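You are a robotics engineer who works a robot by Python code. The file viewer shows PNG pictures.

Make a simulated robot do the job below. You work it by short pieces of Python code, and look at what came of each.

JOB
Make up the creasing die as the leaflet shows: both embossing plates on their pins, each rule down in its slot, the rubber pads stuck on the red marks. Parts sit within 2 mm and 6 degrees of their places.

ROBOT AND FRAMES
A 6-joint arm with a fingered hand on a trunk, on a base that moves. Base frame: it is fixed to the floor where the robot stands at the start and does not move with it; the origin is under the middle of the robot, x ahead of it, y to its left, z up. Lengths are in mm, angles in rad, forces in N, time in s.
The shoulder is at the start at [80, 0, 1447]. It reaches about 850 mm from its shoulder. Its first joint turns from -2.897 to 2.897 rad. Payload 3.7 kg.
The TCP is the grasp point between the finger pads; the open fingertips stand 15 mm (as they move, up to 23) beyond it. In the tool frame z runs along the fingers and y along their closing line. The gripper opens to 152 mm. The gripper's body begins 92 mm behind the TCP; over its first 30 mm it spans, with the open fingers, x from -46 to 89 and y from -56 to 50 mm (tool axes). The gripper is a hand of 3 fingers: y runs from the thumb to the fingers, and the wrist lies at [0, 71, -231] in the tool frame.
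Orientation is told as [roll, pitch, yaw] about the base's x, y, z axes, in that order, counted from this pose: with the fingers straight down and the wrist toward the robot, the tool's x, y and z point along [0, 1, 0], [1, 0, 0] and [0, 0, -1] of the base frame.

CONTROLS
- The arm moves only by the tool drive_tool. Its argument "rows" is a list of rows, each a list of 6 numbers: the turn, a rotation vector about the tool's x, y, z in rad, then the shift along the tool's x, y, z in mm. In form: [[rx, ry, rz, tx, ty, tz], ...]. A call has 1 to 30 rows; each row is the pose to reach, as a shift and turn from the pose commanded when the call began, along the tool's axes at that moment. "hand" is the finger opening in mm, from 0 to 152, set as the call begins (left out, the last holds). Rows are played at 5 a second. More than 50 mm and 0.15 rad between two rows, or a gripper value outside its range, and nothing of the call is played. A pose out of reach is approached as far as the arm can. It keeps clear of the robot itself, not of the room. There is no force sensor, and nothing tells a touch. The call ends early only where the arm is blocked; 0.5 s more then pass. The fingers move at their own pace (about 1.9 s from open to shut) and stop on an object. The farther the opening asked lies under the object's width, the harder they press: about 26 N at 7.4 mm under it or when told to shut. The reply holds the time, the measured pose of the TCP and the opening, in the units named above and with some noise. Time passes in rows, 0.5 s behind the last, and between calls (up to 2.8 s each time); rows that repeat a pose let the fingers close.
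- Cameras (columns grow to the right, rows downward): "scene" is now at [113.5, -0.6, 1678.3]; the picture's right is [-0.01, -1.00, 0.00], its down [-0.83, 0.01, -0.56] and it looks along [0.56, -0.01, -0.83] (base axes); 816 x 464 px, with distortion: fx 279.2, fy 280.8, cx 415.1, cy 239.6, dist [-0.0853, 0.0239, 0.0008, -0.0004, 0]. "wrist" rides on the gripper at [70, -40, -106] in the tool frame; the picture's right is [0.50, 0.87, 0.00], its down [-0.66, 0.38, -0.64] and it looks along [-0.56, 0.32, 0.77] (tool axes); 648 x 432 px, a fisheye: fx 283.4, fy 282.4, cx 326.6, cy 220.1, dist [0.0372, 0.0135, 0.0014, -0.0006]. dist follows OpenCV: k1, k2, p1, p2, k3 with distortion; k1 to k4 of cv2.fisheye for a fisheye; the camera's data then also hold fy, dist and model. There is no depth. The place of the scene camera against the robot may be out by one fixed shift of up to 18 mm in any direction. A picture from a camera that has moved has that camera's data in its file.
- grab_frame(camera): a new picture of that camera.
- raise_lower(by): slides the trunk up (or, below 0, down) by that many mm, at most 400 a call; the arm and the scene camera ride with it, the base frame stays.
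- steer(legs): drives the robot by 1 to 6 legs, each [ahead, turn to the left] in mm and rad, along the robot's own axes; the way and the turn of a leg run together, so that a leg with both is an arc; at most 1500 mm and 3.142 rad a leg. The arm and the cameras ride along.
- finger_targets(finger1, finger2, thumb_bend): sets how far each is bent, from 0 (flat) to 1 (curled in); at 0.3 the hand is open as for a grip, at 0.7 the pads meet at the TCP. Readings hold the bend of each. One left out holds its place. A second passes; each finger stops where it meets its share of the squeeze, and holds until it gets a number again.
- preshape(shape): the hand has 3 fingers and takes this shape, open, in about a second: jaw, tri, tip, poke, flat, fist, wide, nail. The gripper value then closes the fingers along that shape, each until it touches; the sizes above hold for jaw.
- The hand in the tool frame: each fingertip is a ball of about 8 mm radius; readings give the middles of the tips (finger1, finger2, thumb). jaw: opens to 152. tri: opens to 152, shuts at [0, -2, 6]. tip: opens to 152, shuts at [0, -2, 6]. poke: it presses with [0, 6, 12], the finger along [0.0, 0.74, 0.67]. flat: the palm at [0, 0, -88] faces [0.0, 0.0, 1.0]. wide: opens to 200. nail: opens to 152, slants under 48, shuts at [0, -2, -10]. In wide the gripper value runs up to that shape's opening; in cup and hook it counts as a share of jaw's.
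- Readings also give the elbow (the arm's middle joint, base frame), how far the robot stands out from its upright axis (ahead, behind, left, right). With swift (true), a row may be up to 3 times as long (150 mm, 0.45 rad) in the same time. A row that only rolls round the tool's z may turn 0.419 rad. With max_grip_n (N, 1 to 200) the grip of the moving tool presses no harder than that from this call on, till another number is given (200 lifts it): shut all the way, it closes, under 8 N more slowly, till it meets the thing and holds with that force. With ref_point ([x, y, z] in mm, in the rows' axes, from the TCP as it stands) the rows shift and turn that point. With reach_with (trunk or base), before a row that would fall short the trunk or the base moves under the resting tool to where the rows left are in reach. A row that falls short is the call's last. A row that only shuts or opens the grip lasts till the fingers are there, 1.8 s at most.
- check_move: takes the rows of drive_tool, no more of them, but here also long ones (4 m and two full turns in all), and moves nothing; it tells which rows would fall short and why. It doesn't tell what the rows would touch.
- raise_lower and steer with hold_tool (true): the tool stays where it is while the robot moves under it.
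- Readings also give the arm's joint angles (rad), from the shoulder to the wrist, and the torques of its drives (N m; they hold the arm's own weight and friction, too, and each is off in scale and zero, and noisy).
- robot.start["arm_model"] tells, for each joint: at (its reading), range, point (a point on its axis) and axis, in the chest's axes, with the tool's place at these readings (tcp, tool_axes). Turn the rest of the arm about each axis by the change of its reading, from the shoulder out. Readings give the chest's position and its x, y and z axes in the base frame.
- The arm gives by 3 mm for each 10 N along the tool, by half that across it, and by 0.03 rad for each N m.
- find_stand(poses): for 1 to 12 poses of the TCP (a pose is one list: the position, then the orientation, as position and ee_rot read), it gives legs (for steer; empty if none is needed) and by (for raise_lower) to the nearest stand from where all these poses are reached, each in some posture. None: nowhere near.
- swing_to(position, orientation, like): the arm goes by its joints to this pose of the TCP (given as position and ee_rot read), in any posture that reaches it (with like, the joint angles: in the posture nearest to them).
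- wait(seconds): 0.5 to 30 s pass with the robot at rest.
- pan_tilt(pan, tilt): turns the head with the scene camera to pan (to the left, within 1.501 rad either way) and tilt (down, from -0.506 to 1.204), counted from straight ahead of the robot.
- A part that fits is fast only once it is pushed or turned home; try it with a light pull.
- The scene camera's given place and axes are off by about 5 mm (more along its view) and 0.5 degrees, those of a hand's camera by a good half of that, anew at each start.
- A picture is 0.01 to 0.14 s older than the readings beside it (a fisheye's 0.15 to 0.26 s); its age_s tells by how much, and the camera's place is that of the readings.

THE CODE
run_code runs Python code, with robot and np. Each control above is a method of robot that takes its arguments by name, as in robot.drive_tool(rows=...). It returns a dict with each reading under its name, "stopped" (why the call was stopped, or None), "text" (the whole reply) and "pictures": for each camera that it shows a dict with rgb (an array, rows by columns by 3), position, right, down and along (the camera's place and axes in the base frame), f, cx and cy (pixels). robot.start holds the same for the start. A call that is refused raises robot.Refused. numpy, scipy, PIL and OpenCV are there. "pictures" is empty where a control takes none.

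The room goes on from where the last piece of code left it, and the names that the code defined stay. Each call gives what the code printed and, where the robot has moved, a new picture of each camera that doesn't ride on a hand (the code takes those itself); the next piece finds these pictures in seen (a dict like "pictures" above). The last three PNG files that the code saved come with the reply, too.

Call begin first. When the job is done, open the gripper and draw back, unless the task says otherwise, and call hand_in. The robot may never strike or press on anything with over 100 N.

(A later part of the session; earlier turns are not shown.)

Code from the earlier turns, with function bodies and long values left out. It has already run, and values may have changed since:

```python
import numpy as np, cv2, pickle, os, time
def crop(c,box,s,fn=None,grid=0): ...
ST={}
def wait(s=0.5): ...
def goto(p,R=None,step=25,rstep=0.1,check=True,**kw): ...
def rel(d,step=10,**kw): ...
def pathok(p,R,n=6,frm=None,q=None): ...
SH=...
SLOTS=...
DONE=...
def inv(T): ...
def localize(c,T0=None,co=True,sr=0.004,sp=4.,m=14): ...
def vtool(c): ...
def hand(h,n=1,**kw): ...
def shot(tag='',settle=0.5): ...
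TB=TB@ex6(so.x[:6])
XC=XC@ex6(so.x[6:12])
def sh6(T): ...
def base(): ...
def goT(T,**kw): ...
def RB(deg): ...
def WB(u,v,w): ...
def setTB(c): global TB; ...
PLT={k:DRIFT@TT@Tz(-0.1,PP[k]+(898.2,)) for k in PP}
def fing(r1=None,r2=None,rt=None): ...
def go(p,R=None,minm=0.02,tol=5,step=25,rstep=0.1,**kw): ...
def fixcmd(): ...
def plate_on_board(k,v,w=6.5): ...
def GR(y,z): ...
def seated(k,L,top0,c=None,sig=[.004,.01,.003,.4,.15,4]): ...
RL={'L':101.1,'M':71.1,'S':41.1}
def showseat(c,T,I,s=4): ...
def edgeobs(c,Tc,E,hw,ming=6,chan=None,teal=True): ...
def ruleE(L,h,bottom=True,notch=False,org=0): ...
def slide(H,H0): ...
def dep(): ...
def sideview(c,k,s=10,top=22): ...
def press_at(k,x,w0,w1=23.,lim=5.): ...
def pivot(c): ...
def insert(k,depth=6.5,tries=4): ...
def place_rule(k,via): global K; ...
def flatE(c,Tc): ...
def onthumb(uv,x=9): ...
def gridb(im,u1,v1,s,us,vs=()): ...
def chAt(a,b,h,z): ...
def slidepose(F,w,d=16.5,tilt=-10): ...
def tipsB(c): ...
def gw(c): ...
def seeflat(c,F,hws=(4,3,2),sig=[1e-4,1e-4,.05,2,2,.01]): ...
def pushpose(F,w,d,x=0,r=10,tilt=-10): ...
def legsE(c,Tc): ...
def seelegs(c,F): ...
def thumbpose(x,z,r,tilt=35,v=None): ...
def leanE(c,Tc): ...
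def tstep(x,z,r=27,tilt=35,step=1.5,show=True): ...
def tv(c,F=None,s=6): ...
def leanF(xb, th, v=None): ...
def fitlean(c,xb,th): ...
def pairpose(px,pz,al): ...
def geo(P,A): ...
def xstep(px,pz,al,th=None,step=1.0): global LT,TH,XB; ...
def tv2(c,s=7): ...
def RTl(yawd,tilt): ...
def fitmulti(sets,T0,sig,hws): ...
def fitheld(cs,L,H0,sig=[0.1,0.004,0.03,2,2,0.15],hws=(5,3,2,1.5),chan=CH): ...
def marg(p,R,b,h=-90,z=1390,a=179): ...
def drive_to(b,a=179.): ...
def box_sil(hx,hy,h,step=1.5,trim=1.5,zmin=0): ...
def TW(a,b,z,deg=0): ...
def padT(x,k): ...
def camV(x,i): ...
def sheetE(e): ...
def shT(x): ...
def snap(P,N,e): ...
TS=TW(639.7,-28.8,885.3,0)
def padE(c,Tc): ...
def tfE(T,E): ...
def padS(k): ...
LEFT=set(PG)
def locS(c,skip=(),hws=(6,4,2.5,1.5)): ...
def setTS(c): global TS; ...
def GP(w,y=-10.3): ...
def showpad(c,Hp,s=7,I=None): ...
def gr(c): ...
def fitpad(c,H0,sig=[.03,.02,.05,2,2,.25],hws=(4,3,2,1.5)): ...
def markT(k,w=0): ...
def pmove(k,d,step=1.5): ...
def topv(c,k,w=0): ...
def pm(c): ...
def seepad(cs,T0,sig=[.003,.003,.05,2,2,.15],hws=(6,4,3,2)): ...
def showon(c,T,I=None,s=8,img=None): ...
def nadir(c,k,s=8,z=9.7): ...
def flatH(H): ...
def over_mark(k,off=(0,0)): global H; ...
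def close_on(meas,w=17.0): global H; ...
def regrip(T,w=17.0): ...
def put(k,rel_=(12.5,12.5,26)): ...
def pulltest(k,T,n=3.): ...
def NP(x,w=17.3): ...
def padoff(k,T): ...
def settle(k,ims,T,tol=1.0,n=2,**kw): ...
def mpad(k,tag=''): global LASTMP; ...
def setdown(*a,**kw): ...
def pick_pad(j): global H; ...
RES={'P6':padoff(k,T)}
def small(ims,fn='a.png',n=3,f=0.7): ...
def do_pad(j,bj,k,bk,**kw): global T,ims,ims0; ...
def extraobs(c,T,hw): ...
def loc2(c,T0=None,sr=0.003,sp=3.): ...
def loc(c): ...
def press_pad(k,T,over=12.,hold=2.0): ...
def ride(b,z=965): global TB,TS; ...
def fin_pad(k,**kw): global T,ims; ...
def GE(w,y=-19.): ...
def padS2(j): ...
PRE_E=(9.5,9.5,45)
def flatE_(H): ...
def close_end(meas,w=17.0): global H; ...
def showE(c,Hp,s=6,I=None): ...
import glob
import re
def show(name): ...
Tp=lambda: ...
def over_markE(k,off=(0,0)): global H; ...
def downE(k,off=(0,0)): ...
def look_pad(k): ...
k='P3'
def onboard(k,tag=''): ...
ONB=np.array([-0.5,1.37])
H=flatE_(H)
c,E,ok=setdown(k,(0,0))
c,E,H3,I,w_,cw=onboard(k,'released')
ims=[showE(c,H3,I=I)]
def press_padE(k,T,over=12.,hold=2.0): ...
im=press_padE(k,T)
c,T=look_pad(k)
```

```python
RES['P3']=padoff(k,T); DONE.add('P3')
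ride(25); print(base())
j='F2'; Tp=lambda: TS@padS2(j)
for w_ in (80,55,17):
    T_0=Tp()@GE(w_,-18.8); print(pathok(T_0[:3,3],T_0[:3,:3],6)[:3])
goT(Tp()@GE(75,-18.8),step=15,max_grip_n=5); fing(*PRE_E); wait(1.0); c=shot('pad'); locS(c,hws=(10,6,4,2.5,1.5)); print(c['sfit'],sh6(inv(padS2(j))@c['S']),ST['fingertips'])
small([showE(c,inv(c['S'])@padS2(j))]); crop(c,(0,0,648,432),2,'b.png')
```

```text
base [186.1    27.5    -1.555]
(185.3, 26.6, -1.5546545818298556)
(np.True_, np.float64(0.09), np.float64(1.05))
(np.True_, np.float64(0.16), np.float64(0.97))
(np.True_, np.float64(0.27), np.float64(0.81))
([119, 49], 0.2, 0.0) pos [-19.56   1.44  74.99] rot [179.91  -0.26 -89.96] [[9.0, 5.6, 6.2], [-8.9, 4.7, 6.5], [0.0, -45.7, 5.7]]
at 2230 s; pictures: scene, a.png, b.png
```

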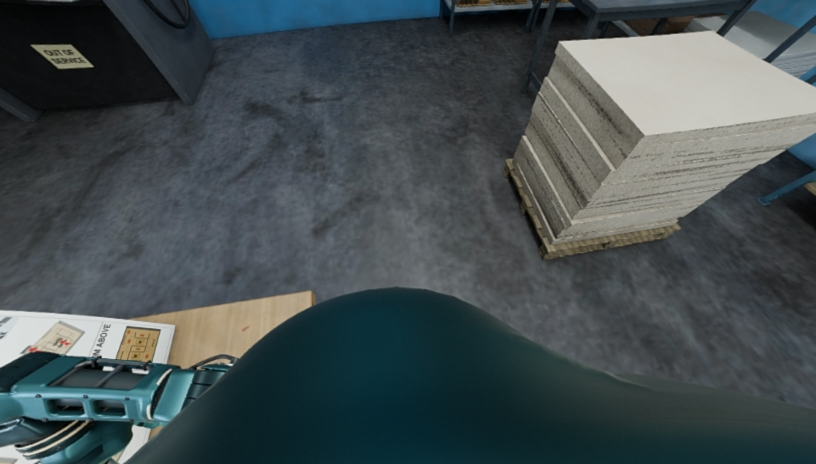

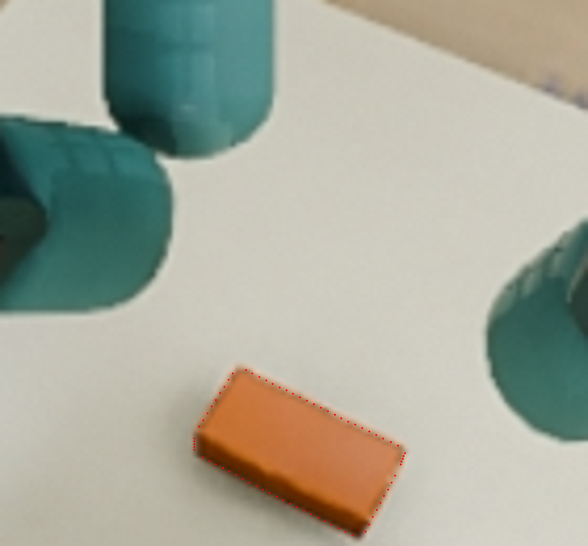

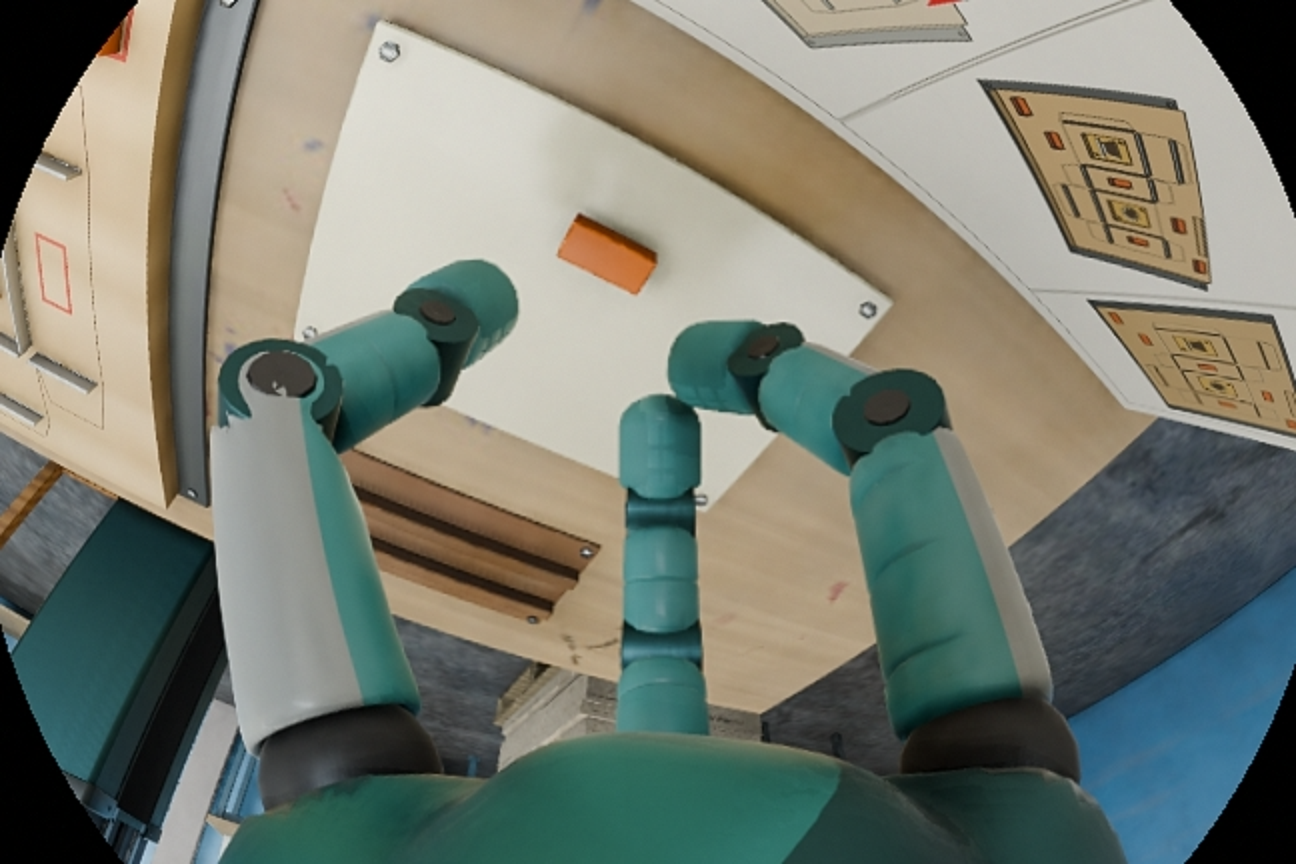

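```python
setTS(c)
goT(Tp()@GE(32,-18.8),step=8); c=shot('pad'); locS(c); print(c['sfit'], sh6(inv(padS2(j))@c['S'])); assert c['sfit'][1]<0.5; setTS(c)
goT(Tp()@GE(24,-18.8),step=3); c=shot('pad'); locS(c); P=inv(padS2(j))@c['S']; print(c['sfit'], sh6(P),ST['fingertips']); assert c['sfit'][1]<0.5 and abs(P[0,3]+18.8)<1.5 and abs(P[1,3])<1.5; setTS(c)
goT(Tp()@GE(17.3,-18.8),step=2.5)
ims=close_end(lambda c: inv(padS2(j))@locS(c),16.8)
rel([0,0,5],step=1.5); rel([0,0,9],step=3); c=shot('pad'); H1,I=fitpad(c,H,sig=[.03,.03,.03,2,2,.3]); print('lifted',sh6(H1),I['n'],I['rms'],ST['fingertips'],sh6(H)); ims.append(showE(c,H1,I=I))
small(ims)
```

```text
([122, 45], 0.24, 0.0) pos [-19.6    0.15  31.58] rot [179.93  -0.36 -89.95]
([120, 43], 0.21, 0.0) pos [-18.43  -0.2   23.65] rot [179.89  -0.38 -89.93] [[9.0, 5.6, 6.2], [-8.9, 4.7, 6.5], [0.0, -45.7, 5.7]]
before pos [-19.11  -0.03  16.86] rot [179.85  -0.4  -89.93] [[9.0, 5.6, 6.2], [-8.9, 4.7, 6.5], [0.0, -45.7, 5.7]]
closed pos [-17.43   0.06  16.39] rot [178.98  -0.01 -89.73] [[8.1, 3.9, 7.1], [-7.5, 4.3, 5.9], [0.4, -39.1, 7.4]]
lifted pos [  0.54 -17.46  15.01] rot [179.62   0.55 -88.92] 44 0.46 [[8.1, 3.9, 7.1], [-7.5, 4.3, 5.9], [0.4, -39.1, 7.4]] pos [  0.14 -17.7   16.07] rot [180.     0.   -89.73]
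at 2243 s; pictures: scene, a.png
```

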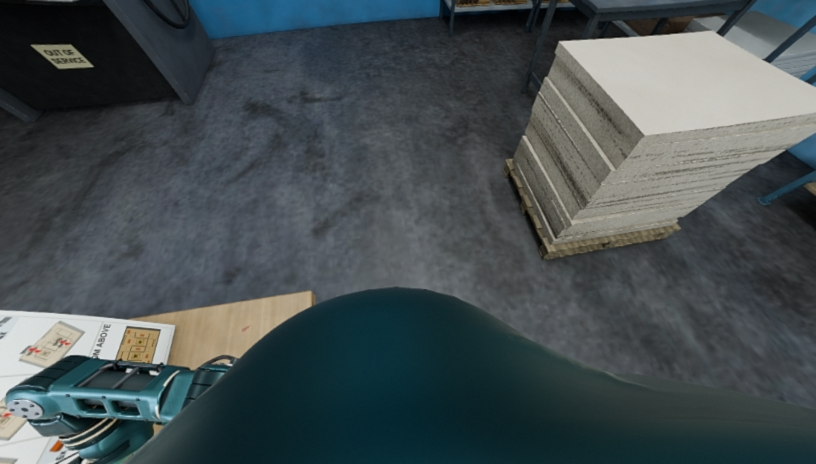

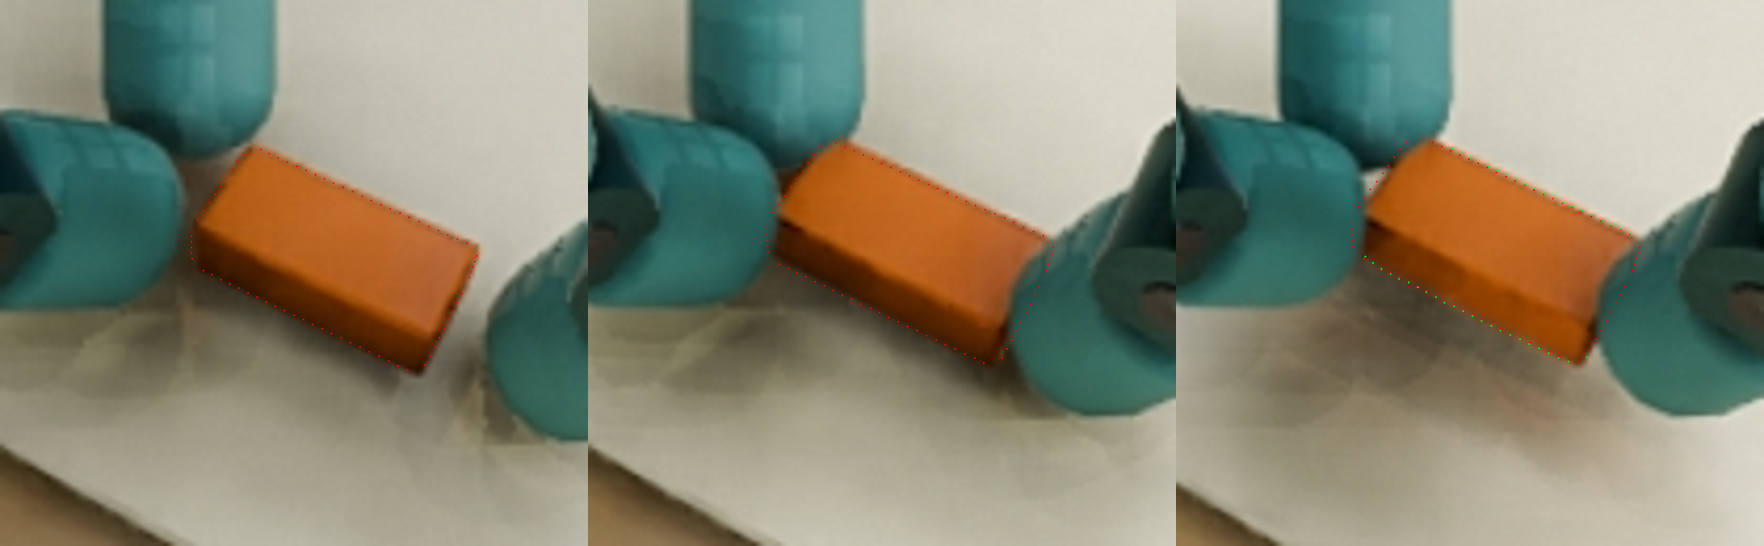

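```python
LEFT.discard('F2'); H=flatE_(H); H[:3,3]=[-0.3,-17.3,17.0]
goT(Tp()@GE(70,-18.8),step=10)
ride(440); print(base(),ST['fingertips'])
k='P4'; goT(TB@markT(k,50)@inv(H),step=12); c=shot('over'); loc(c); print(c['fit']); setTB(c)
crop(c,(0,0,648,432),2,'b.png')
ims=[]
for w_ in (22,14):
    goT(TB@markT(k,w_)@inv(H),step=6); c,P,E,a,d=mpad(k,'hover'); setTB(c)
    H1,I=fitpad(c,H,sig=[.01,.01,.02,.3,2,2]); print('in hand',sh6(H1),I['n'],I['rms'],I['out']); ims.append(showE(c,H1,I=I))
small(ims)
```

```text
base [178.5   436.9    -1.548]
(178.5, 437.3, -1.5484152878757635) [[8.1, 3.9, 7.1], [-7.5, 4.3, 5.9], [0.4, -39.1, 7.4]]
(155, 0.07, 0.0)
947 hover along -1.19 across 0.65 w 22.55 (cmd 22.00) [-0.2  0.  -0. ] (149, 0.07) [11.54  5.31]
in hand pos [  2.57 -17.82  10.67] rot [-179.99   -0.1   -88.86] 42 0.1 0.0
948 hover along 0.33 across -0.57 w 13.69 (cmd 14.00) [-0.3  0.1  0. ] (127, 0.07) [11.57  5.36]
in hand pos [  4.53 -17.66   6.89] rot [-179.98   -0.03  -89.09] 39 0.12 0.0
at 2256 s; pictures: scene, b.png, a.png
```

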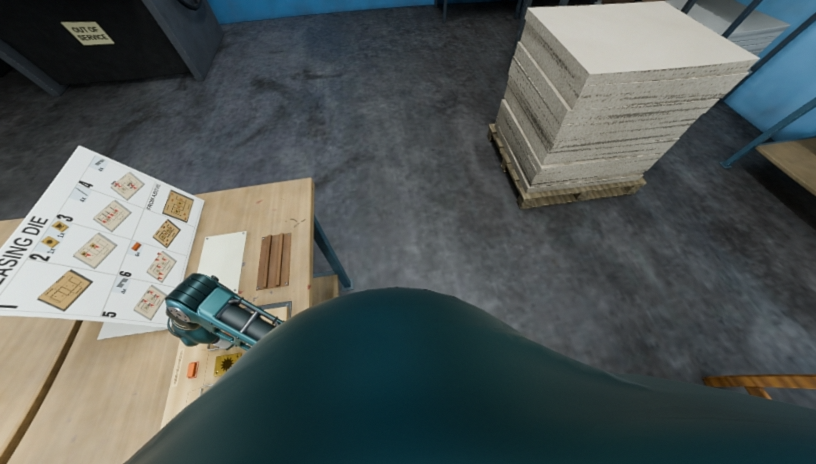

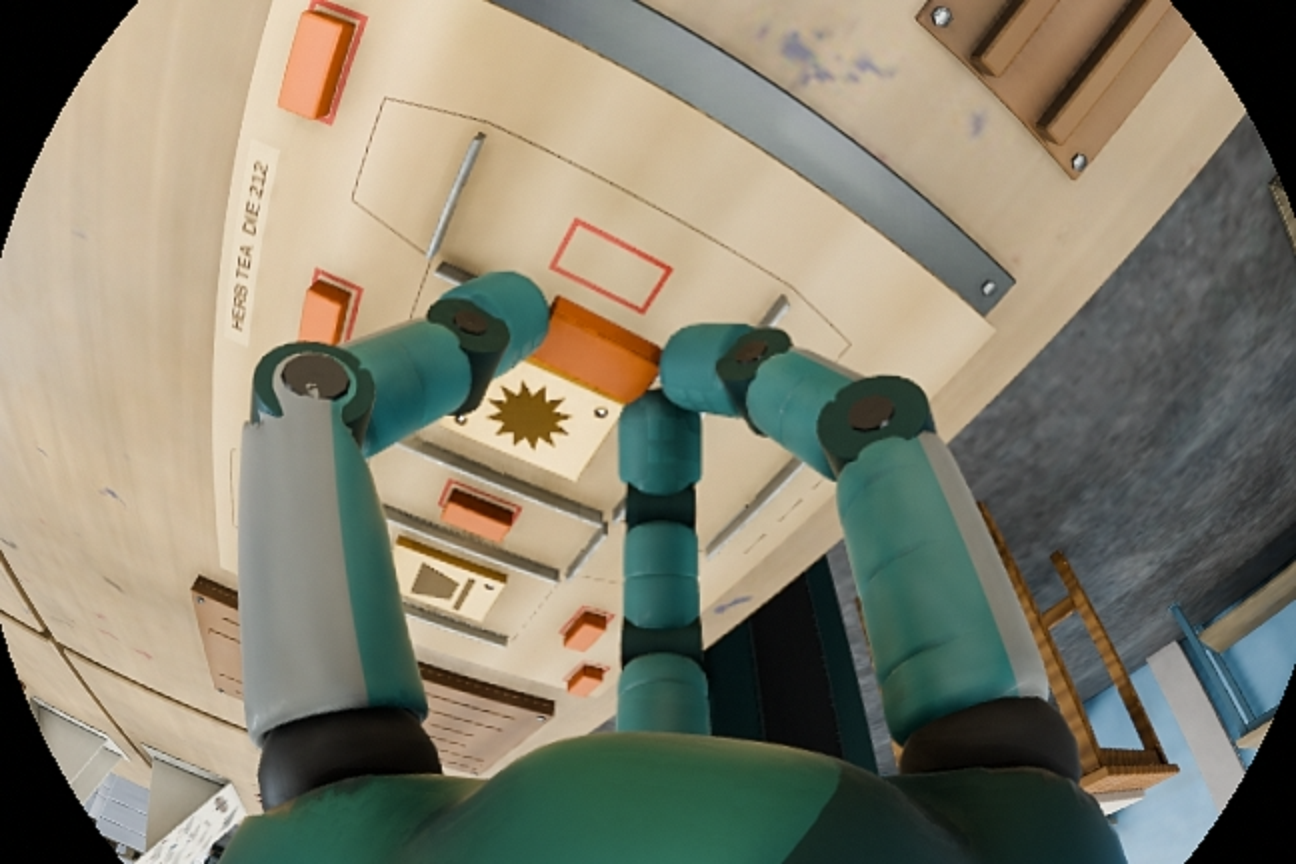

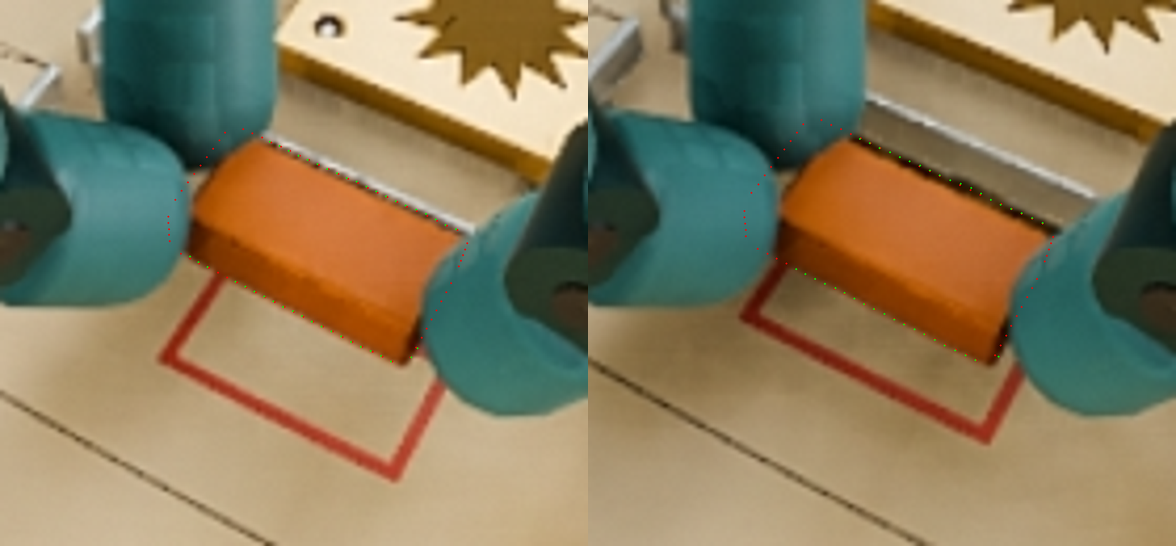

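```python
H1,I=fitpad(SH[947],H,sig=[.005,.005,.02,2,2,.03]); print('in hand',sh6(H1),I['n'],I['rms'],I['out'])
H2,I=fitpad(SH[948],H,sig=[.005,.005,.02,2,2,.03]); print('in hand',sh6(H2),I['n'],I['rms'],I['out'])
H=flatE_(H1); H[2,3]=17.0
goT(TB@markT(k,6)@inv(H),step=3); c,P,E,a,d=mpad(k,'hover'); setTB(c)
goT(TB@markT(k,3.5)@inv(H),step=2); ds=[]
for i in range(10):
    c,P,E,a,d=mpad(k,'step'); ds.append(d)
    if E[2,3]<0.45 or (i>0 and d-np.median(ds[:2])>0.9): break
    g=0.5 if max(abs(E[0,3]),abs(E[1,3]))>0.3 else 0
    pmove(k,[-g*E[0,3],-g*E[1,3],-0.7],step=1)
ONB[:]=0; c,E,H3,I,w_,cw=onboard(k,'down'); small([showE(c,H3,I=I)])
```

```text
in hand pos [ -0.56 -17.13  17.  ] rot [-180.     -0.04  -88.63] 25 0.05 0.04
in hand pos [ -0.47 -17.14  17.  ] rot [-180.     -0.03  -88.89] 25 0.09 0.0
949 hover along 0.53 across 0.15 w 6.22 (cmd 6.00) [ 0.   0.1 -0.3] (113, 0.08) [11.33  5.47]
950 step along -0.55 across 0.37 w 4.15 (cmd 3.50) [-0.   0.   0.2] (115, 0.08) [11.66  5.31]
951 step along 0.69 across 0.23 w 3.17 (cmd 2.80) [-0.   0.   0.2] (110, 0.07) [11.33  5.37]
952 step along -0.32 across 0.35 w 2.01 (cmd 2.10) [0.  0.  0.2] (115, 0.08) [11.59  5.32]
953 step along -0.35 across -0.69 w 1.86 (cmd 1.40) [0.  0.  0.2] (117, 0.08) [11.46  5.34]
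954 step along -0.26 across -0.64 w 0.81 (cmd 0.70) [0.  0.  0.2] (109, 0.08) [11.3   5.36]
955 step along -0.11 across -0.65 w 0.14 (cmd -0.00) [0.  0.  0.2] (111, 0.08) [10.64  4.97]
956 down pad along -0.01 across -0.35 yaw -0.0 45 0.41 | tool [-17.27  -1.65  17.11] cmd w 17.00 [10.75  4.84] (114, 0.07)
at 2263 s; pictures: scene, a.png
```

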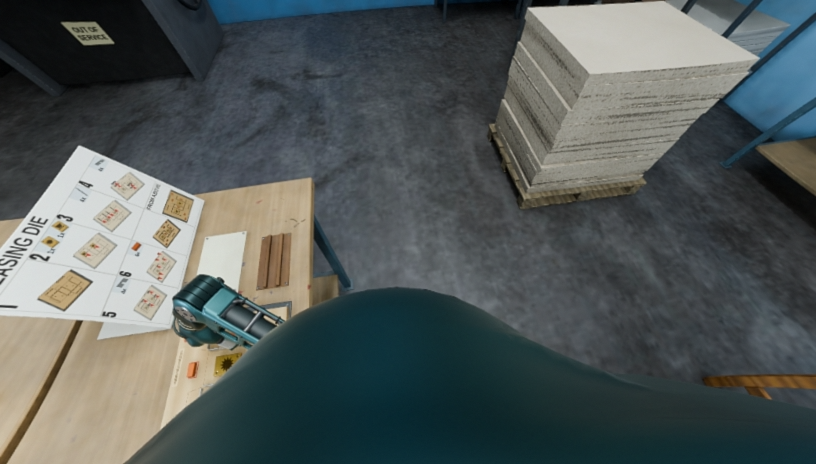

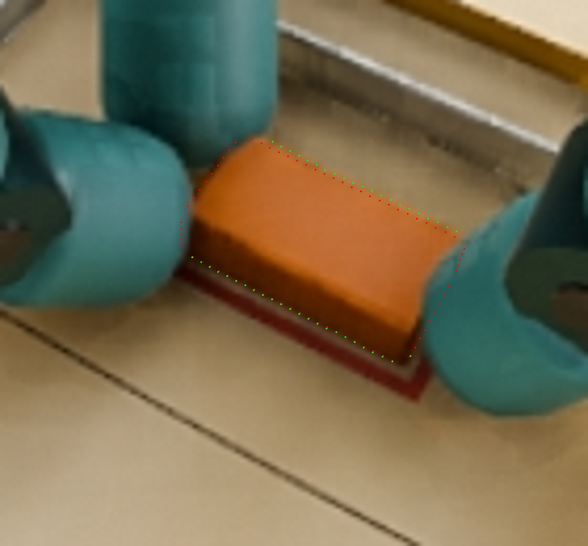

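```python
fing(10.5,10.5,46); wait(0.8); c,E,H3,I,w_,cw=onboard(k,'released'); print(ST['fingertips']); ims=[showE(c,H3,I=I)]
rel([0,0,22],step=3); c,T=look_pad(k); ims.append(topv(c,k)); print(padoff(k,T)); small(ims)
```

```text
957 released pad along 0.51 across -0.21 yaw -0.0 55 0.26 | tool [-17.29  -1.68  16.69] cmd w 17.00 [11.41  5.34] (116, 0.08)
[[10.0, 5.6, 7.1], [-10.1, 5.9, 6.4], [0.8, -47.3, 5.8]]
P4 sits at along 0.85 across -0.01 yaw -0.6 size 29.0 x 13.3 rms 0.10 (194, 0.08, 0.0)
(np.float64(0.8478183530747683), np.float64(0.6415540927343464))
at 2270 s; pictures: scene, a.png
```

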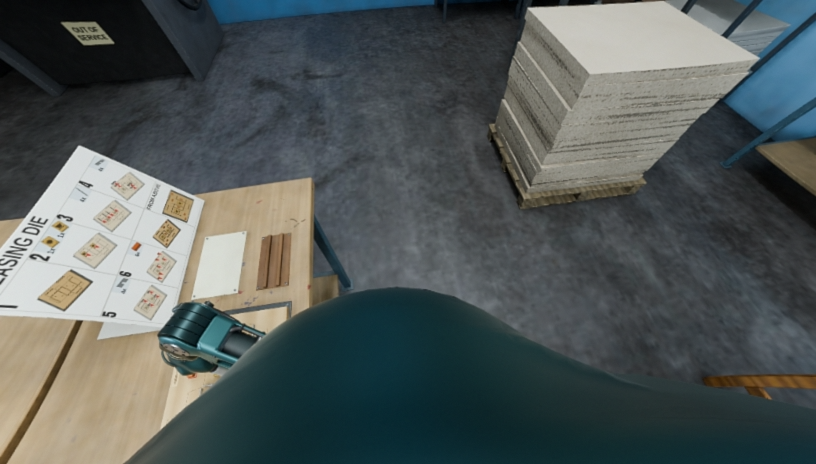

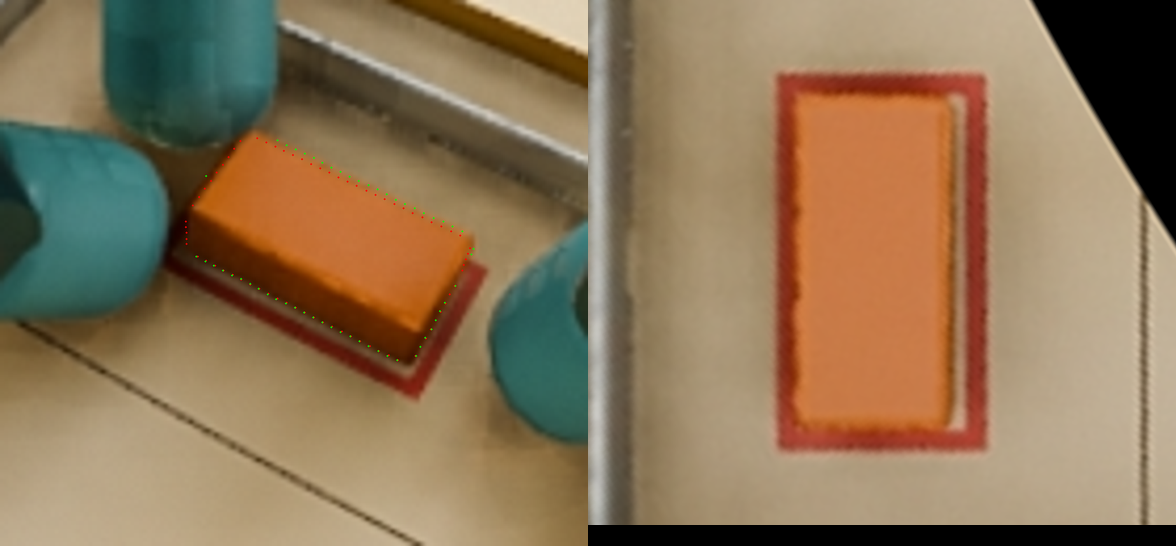

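```python
im=press_padE(k,T); c,T=look_pad(k); print(padoff(k,T)); small([im,topv(c,k)]); RES['P4']=padoff(k,T); DONE.add('P4')
```

```text
[-0.7  0.2 29.7] [[5.8, 3.3, 6.5], [-6.2, 3.3, 6.6], [-0.3, -6.7, 6.1]]
 press cmd 26.0 [ 0.2 -0.1 26.8] [-1.12 -0.77]
reading is 6.5 mm off the command
 press cmd 20.4 [ 0.2 -0.  26.4] [-4.05 -3.44]
reading is 12.2 mm off the command
 press cmd 14.4 [ 0.2  0.  26. ] [-8.17 -6.54]
P4 sits at along 0.73 across -0.11 yaw -0.5 size 29.6 x 13.3 rms 0.09 (193, 0.07, 0.0)
(np.float64(0.7364506231044099), np.float64(0.4821722330292092))
at 2289 s; pictures: scene, a.png
```

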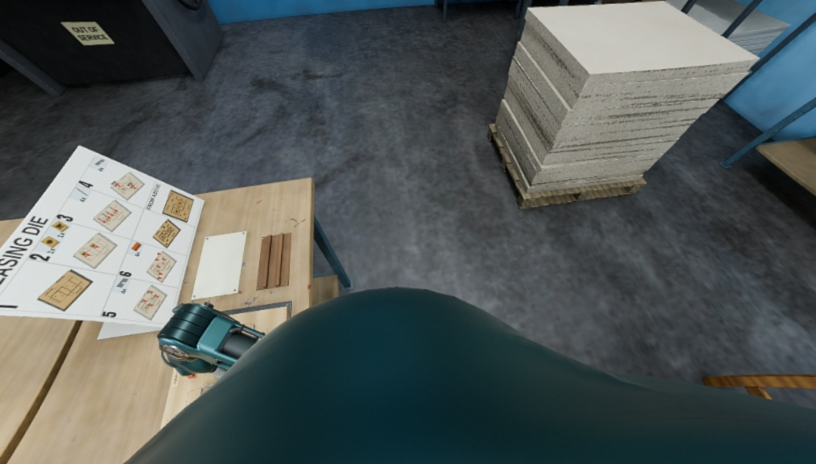

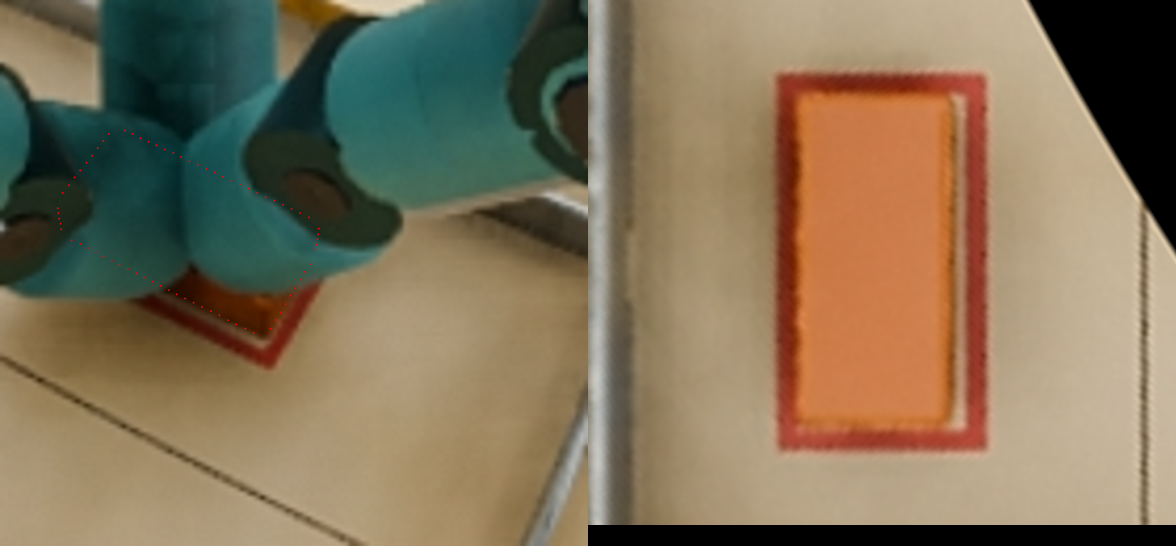

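```python
src={n:open(n).read() for n in sorted(glob.glob('/workdir/runs/start0/lib*.py'),key=lambda s:int(re.findall(r'lib(\d*)\.py',s)[0] or 1))}
for nm in ['seated','plate_on_board','bmosaic','btop','rule_on_board','slotT','ruleE']: show(nm)
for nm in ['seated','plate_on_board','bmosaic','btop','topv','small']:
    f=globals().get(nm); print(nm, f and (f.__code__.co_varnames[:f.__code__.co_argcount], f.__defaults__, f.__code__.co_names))
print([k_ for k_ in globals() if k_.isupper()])
print(SLOTS if 'SLOTS' in globals() else None)
```

```text
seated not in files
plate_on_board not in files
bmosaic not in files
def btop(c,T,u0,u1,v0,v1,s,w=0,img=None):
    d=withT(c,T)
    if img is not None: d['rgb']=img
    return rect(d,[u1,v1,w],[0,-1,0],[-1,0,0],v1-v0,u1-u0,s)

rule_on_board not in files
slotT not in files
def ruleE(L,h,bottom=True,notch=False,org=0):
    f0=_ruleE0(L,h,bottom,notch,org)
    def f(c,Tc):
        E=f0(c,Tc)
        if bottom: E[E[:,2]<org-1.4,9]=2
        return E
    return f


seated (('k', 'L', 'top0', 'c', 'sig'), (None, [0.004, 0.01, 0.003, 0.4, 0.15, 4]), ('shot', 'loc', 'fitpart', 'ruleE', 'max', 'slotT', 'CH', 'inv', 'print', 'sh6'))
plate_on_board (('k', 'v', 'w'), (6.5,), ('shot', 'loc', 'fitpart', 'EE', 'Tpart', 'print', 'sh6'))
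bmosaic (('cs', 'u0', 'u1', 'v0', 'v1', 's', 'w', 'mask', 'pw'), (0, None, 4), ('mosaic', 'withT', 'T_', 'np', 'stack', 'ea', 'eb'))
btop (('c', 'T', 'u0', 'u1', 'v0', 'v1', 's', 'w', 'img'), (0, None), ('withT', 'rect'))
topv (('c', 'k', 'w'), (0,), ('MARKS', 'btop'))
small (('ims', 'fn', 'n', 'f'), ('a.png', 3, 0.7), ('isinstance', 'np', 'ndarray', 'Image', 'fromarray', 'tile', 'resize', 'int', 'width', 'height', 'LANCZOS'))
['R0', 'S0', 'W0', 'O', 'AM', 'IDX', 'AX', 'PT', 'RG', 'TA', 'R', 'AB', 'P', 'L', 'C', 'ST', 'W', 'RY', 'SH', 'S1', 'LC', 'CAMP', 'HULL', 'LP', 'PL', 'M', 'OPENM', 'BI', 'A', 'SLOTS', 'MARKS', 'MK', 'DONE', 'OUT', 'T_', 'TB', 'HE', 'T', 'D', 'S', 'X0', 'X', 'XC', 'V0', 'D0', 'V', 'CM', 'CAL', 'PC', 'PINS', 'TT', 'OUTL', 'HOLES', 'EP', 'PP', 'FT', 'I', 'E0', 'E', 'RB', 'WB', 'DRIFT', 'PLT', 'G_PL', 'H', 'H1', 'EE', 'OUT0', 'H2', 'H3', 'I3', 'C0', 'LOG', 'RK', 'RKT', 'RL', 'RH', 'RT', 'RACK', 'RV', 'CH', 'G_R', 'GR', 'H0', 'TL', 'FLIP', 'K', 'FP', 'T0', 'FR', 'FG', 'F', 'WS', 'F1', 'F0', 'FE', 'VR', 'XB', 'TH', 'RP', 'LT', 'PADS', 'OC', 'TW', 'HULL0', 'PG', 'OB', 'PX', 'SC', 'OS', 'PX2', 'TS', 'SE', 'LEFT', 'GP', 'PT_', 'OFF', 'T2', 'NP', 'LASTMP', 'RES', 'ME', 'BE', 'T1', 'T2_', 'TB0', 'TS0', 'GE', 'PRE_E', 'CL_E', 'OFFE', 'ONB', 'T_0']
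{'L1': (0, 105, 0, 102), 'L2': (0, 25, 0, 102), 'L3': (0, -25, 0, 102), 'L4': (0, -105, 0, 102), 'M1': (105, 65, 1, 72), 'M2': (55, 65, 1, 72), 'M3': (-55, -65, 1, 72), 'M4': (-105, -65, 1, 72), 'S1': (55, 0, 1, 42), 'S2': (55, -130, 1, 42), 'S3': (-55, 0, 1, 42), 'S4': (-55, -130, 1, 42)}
at 2289 s; pictures: none, as the robot has not moved
```

```python
ims=[]
for k_ in ('P6','P5'):
    try:
        c,T=look_pad(k_); ims.append(topv(c,k_)); RES[k_]=padoff(k_,T)
    except Exception as e: print(k_,e)
hand(120)
FIN=[]
for (u,v,w) in ((20,-130,75),(-30,-60,75)):
    try:
        go(WB(u,v,w),RB(180),step=15); c=shot('fin'); loc(c); FIN.append(c); print(u,v,c['fit'])
    except Exception as e: print(u,v,e); continue
    for k_ in (('L4','S2','S4','L3') if v<-100 else ('L3','M3','M4','S3','L2')):
        try: seated(k_,{'L':100,'M':70,'S':40}[k_[0]],9,c=c)
        except Exception as e: print(k_,e)
small(ims); crop(FIN[0],(0,0,648,432),2.5,'b.png'); crop(FIN[-1],(0,0,648,432),2.5,'c.png')
print(RL)
```

```text
P6 sits at along 0.23 across -0.68 yaw 0.3 size 29.9 x 13.3 rms 0.20 (153, 0.06, 0.0)
P5 sits at along -0.27 across 0.33 yaw 0.1 size 29.2 x 14.0 rms 0.14 (191, 0.06, 0.0)
20 -130 (187, 0.08, 0.0)
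967 L4 top pos [-0.27 -0.04  9.36] rot [-0.    0.01  0.05] 54 0.07 0.0
967 S2 top pos [ 0.02 -0.1  11.28] rot [-0.   -0.03 -0.03] 22 0.08 0.0
967 S4 top pos [-0.16  0.04  8.36] rot [ 0.01 -0.04 -0.04] 25 0.07 0.04
967 L3 top pos [-0.35 -0.05  9.09] rot [-0.01 -0.15  0.08] 51 0.12 0.02
-30 -60 (172, 0.07, 0.0)
968 L3 top pos [-0.51 -0.04  8.7 ] rot [-0.01 -0.02  0.06] 47 0.1 0.0
968 M3 top pos [0.1  0.07 8.77] rot [ 0.01  0.11 -0.07] 41 0.09 0.05
968 M4 top pos [-0.69  0.08  8.52] rot [ 0.01  0.18 -0.05] 39 0.07 0.0
968 S3 top pos [-0.39  0.15  8.95] rot [-0.    0.43 -0.02] 26 0.11 0.0
968 L2 top pos [-0.43 -0.02  9.15] rot [-0.   -0.1   0.04] 51 0.12 0.0
{'L': 101.1, 'M': 71.1, 'S': 41.1}
at 2301 s; pictures: scene, a.png, b.png, c.png
```

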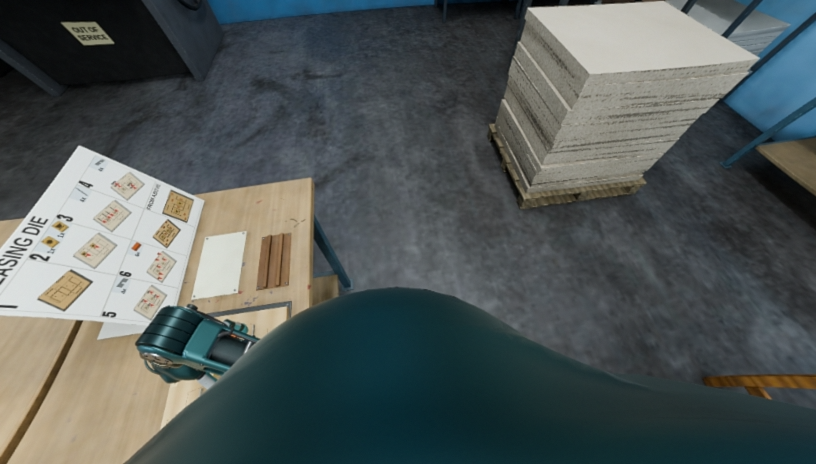

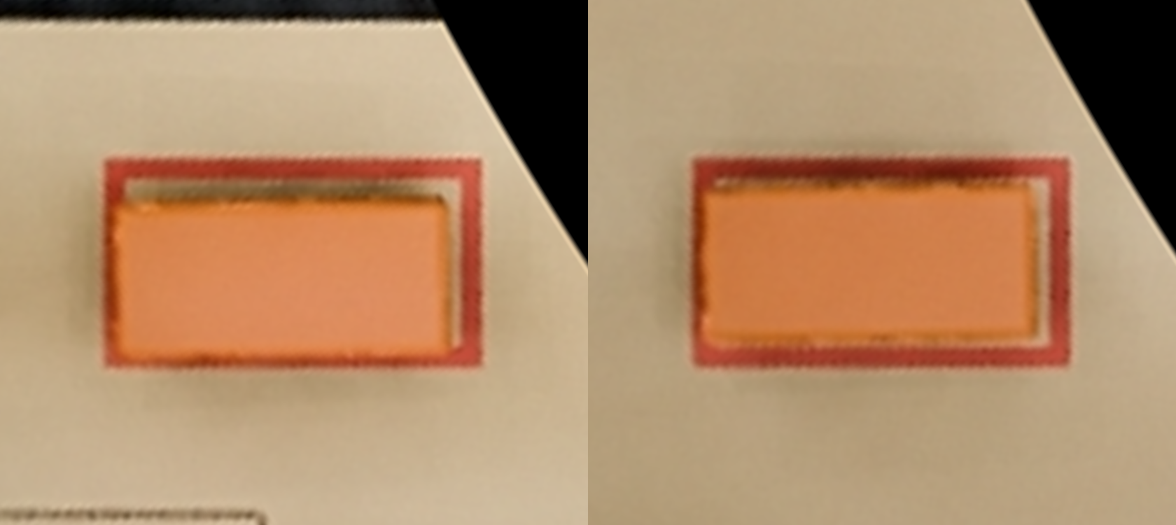

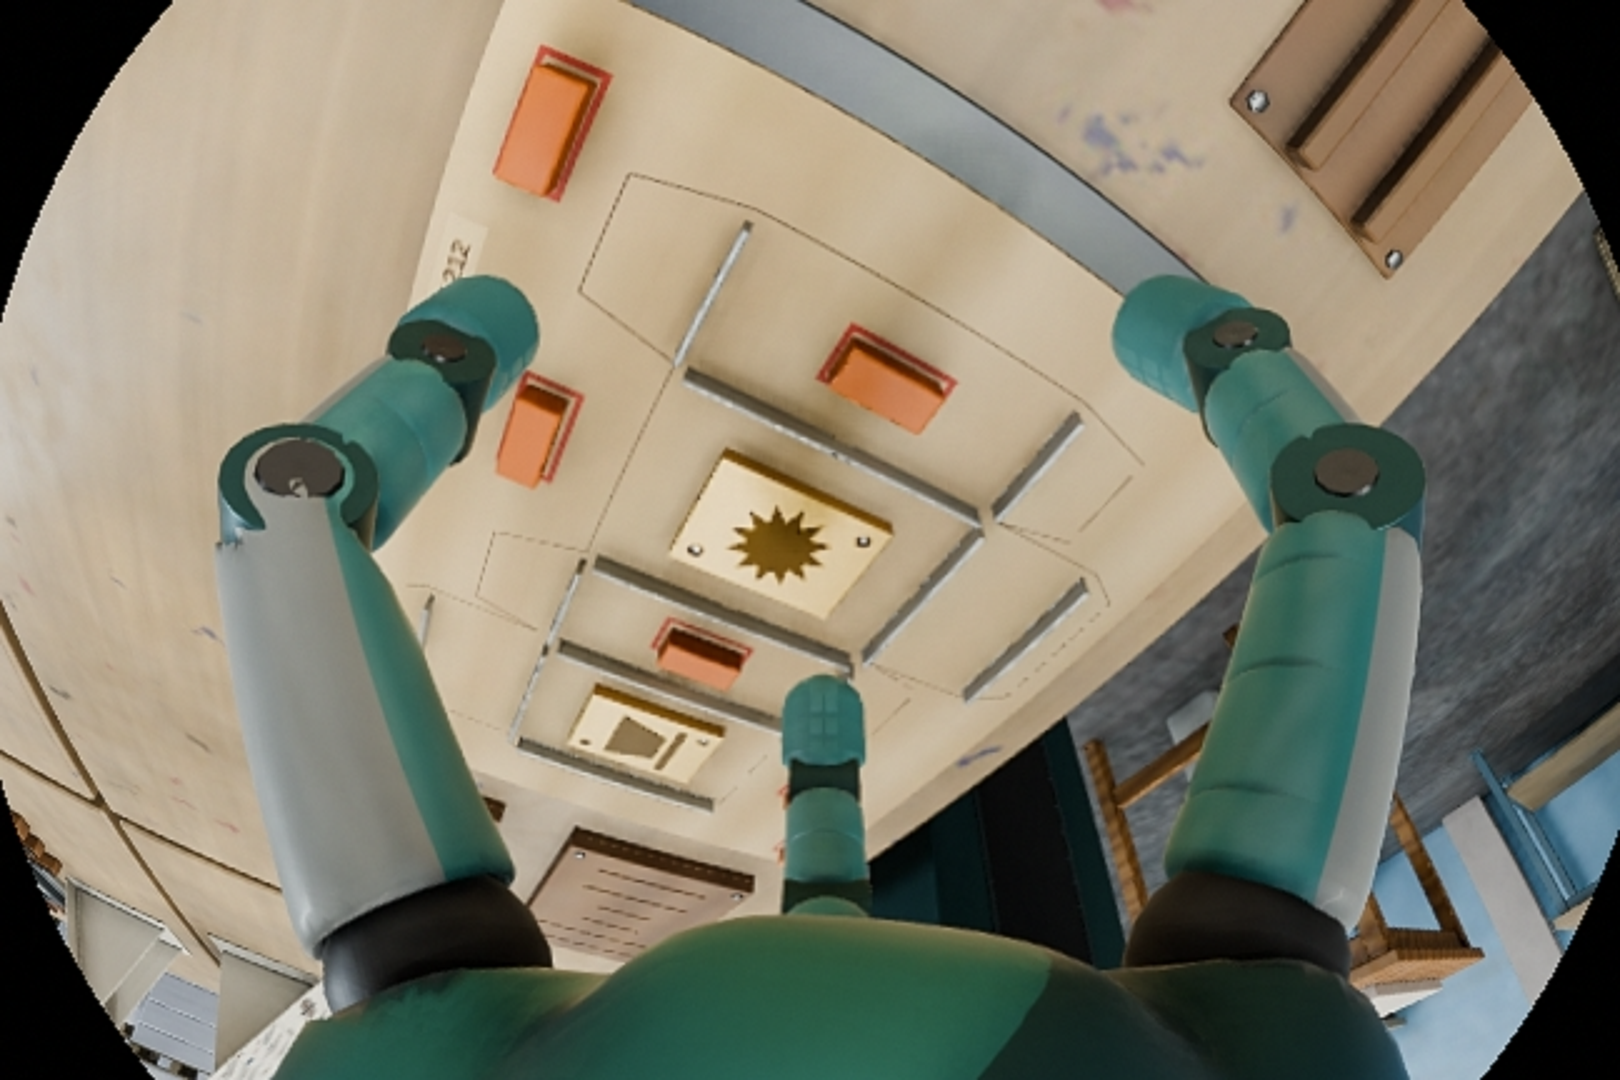

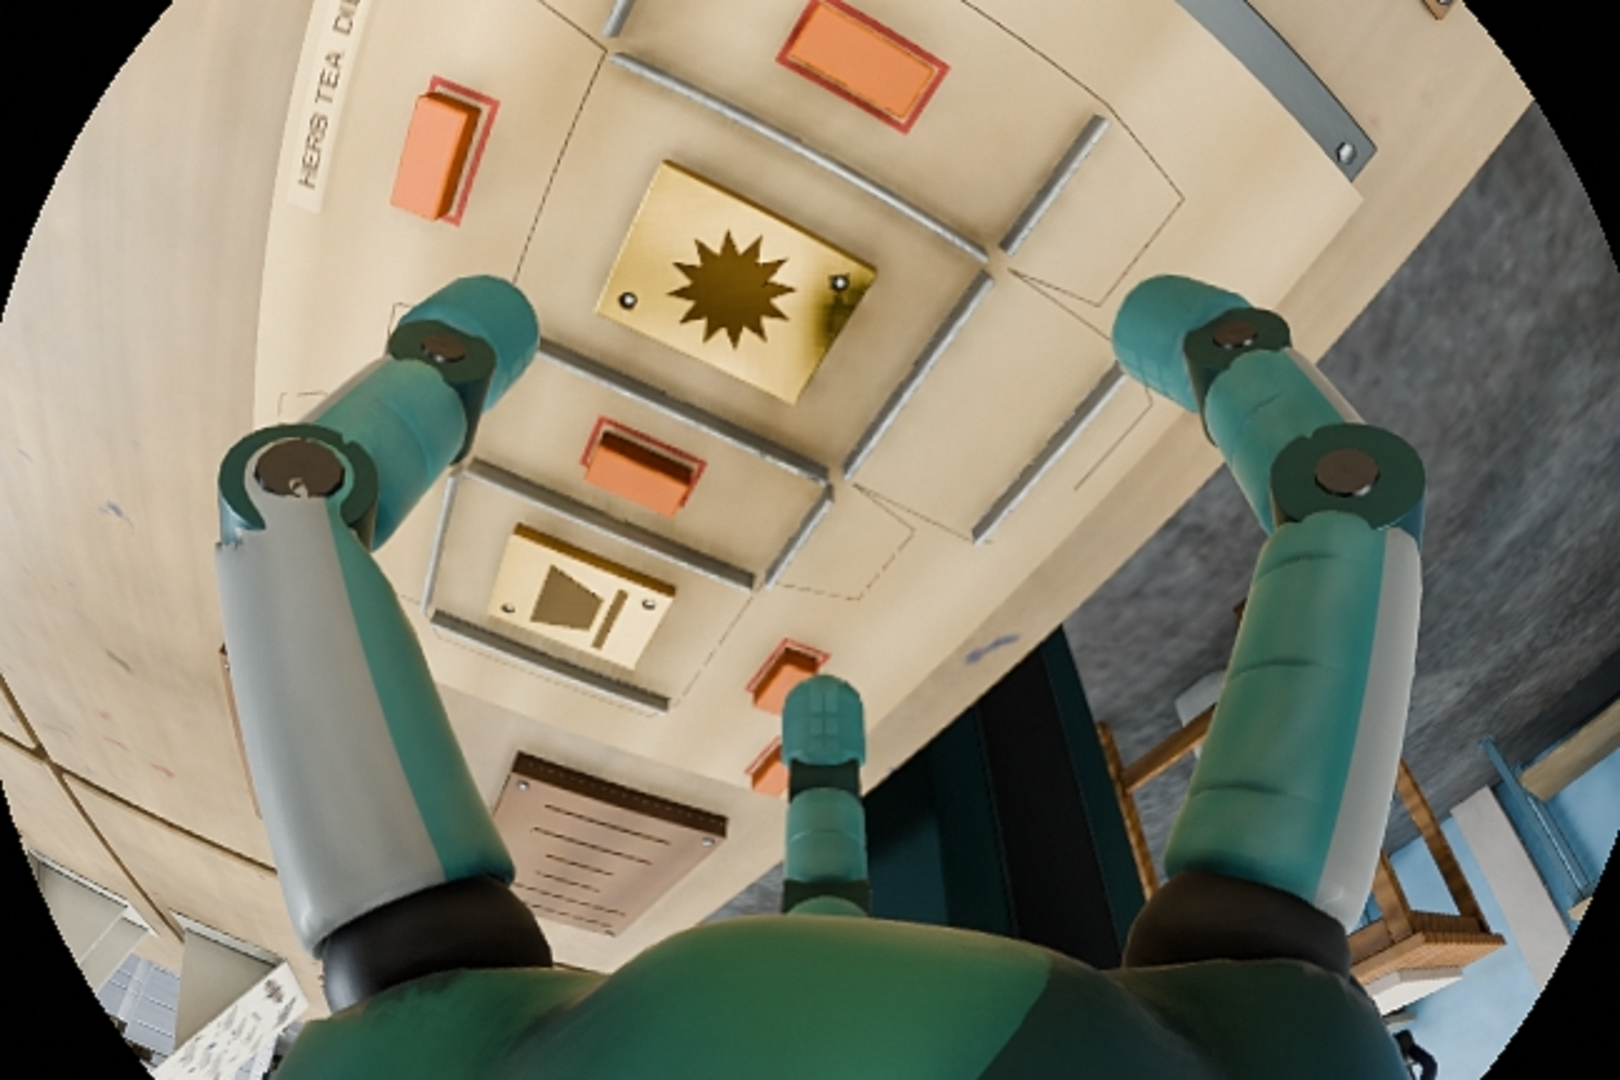

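```python
ims=[]
for (u,v,w) in ((-45,-120,50),(75,-120,50)):
    try:
        go(WB(u,v,w),RB(180),step=15); c=shot('fin'); loc(c); FIN.append(c); print(u,v,c['fit'])
    except Exception as e: print(u,v,e); continue
    for k_ in ('S2','S4','L4'):
        try: r_=seated(k_,RL[k_[0]],9,c=c)
        except Exception as e: print(k_,e)
    ims.append(crop(c,(100,0,560,330),2))
try: plate_on_board('sun',-65)
except Exception as e: print(e, list(PLT) if isinstance(PLT,dict) else PLT)
small(ims,n=2,f=1)
```

```text
-45 -120 (182, 0.08, 0.0)
969 S2 top pos [-0.39 -0.1   8.62] rot [-0.01  0.24  0.02] 27 0.06 0.0
969 S4 top pos [-0.17  0.16  8.28] rot [-0.02  0.09 -0.1 ] 27 0.17 0.0
969 L4 top pos [ 0.27 -0.1   9.21] rot [-0.03 -0.26  0.01] 43 0.08 0.0
75 -120 (200, 0.06, 0.0)
970 S2 top pos [-0.38  0.1   8.98] rot [-0.02  0.21 -0.  ] 27 0.14 0.0
970 S4 top pos [ 0.18 -0.01  8.57] rot [ 0.   -0.14 -0.01] 26 0.1 0.0
970 L4 top pos [0.7  0.09 9.  ] rot [-0.    0.03  0.05] 54 0.1 0.0
971 plate pos [  0.49 -65.31   6.81] rot [0.15 0.22 0.08] (195, 0.06, 0.0) 90 0.24
at 2306 s; pictures: scene, a.png
```

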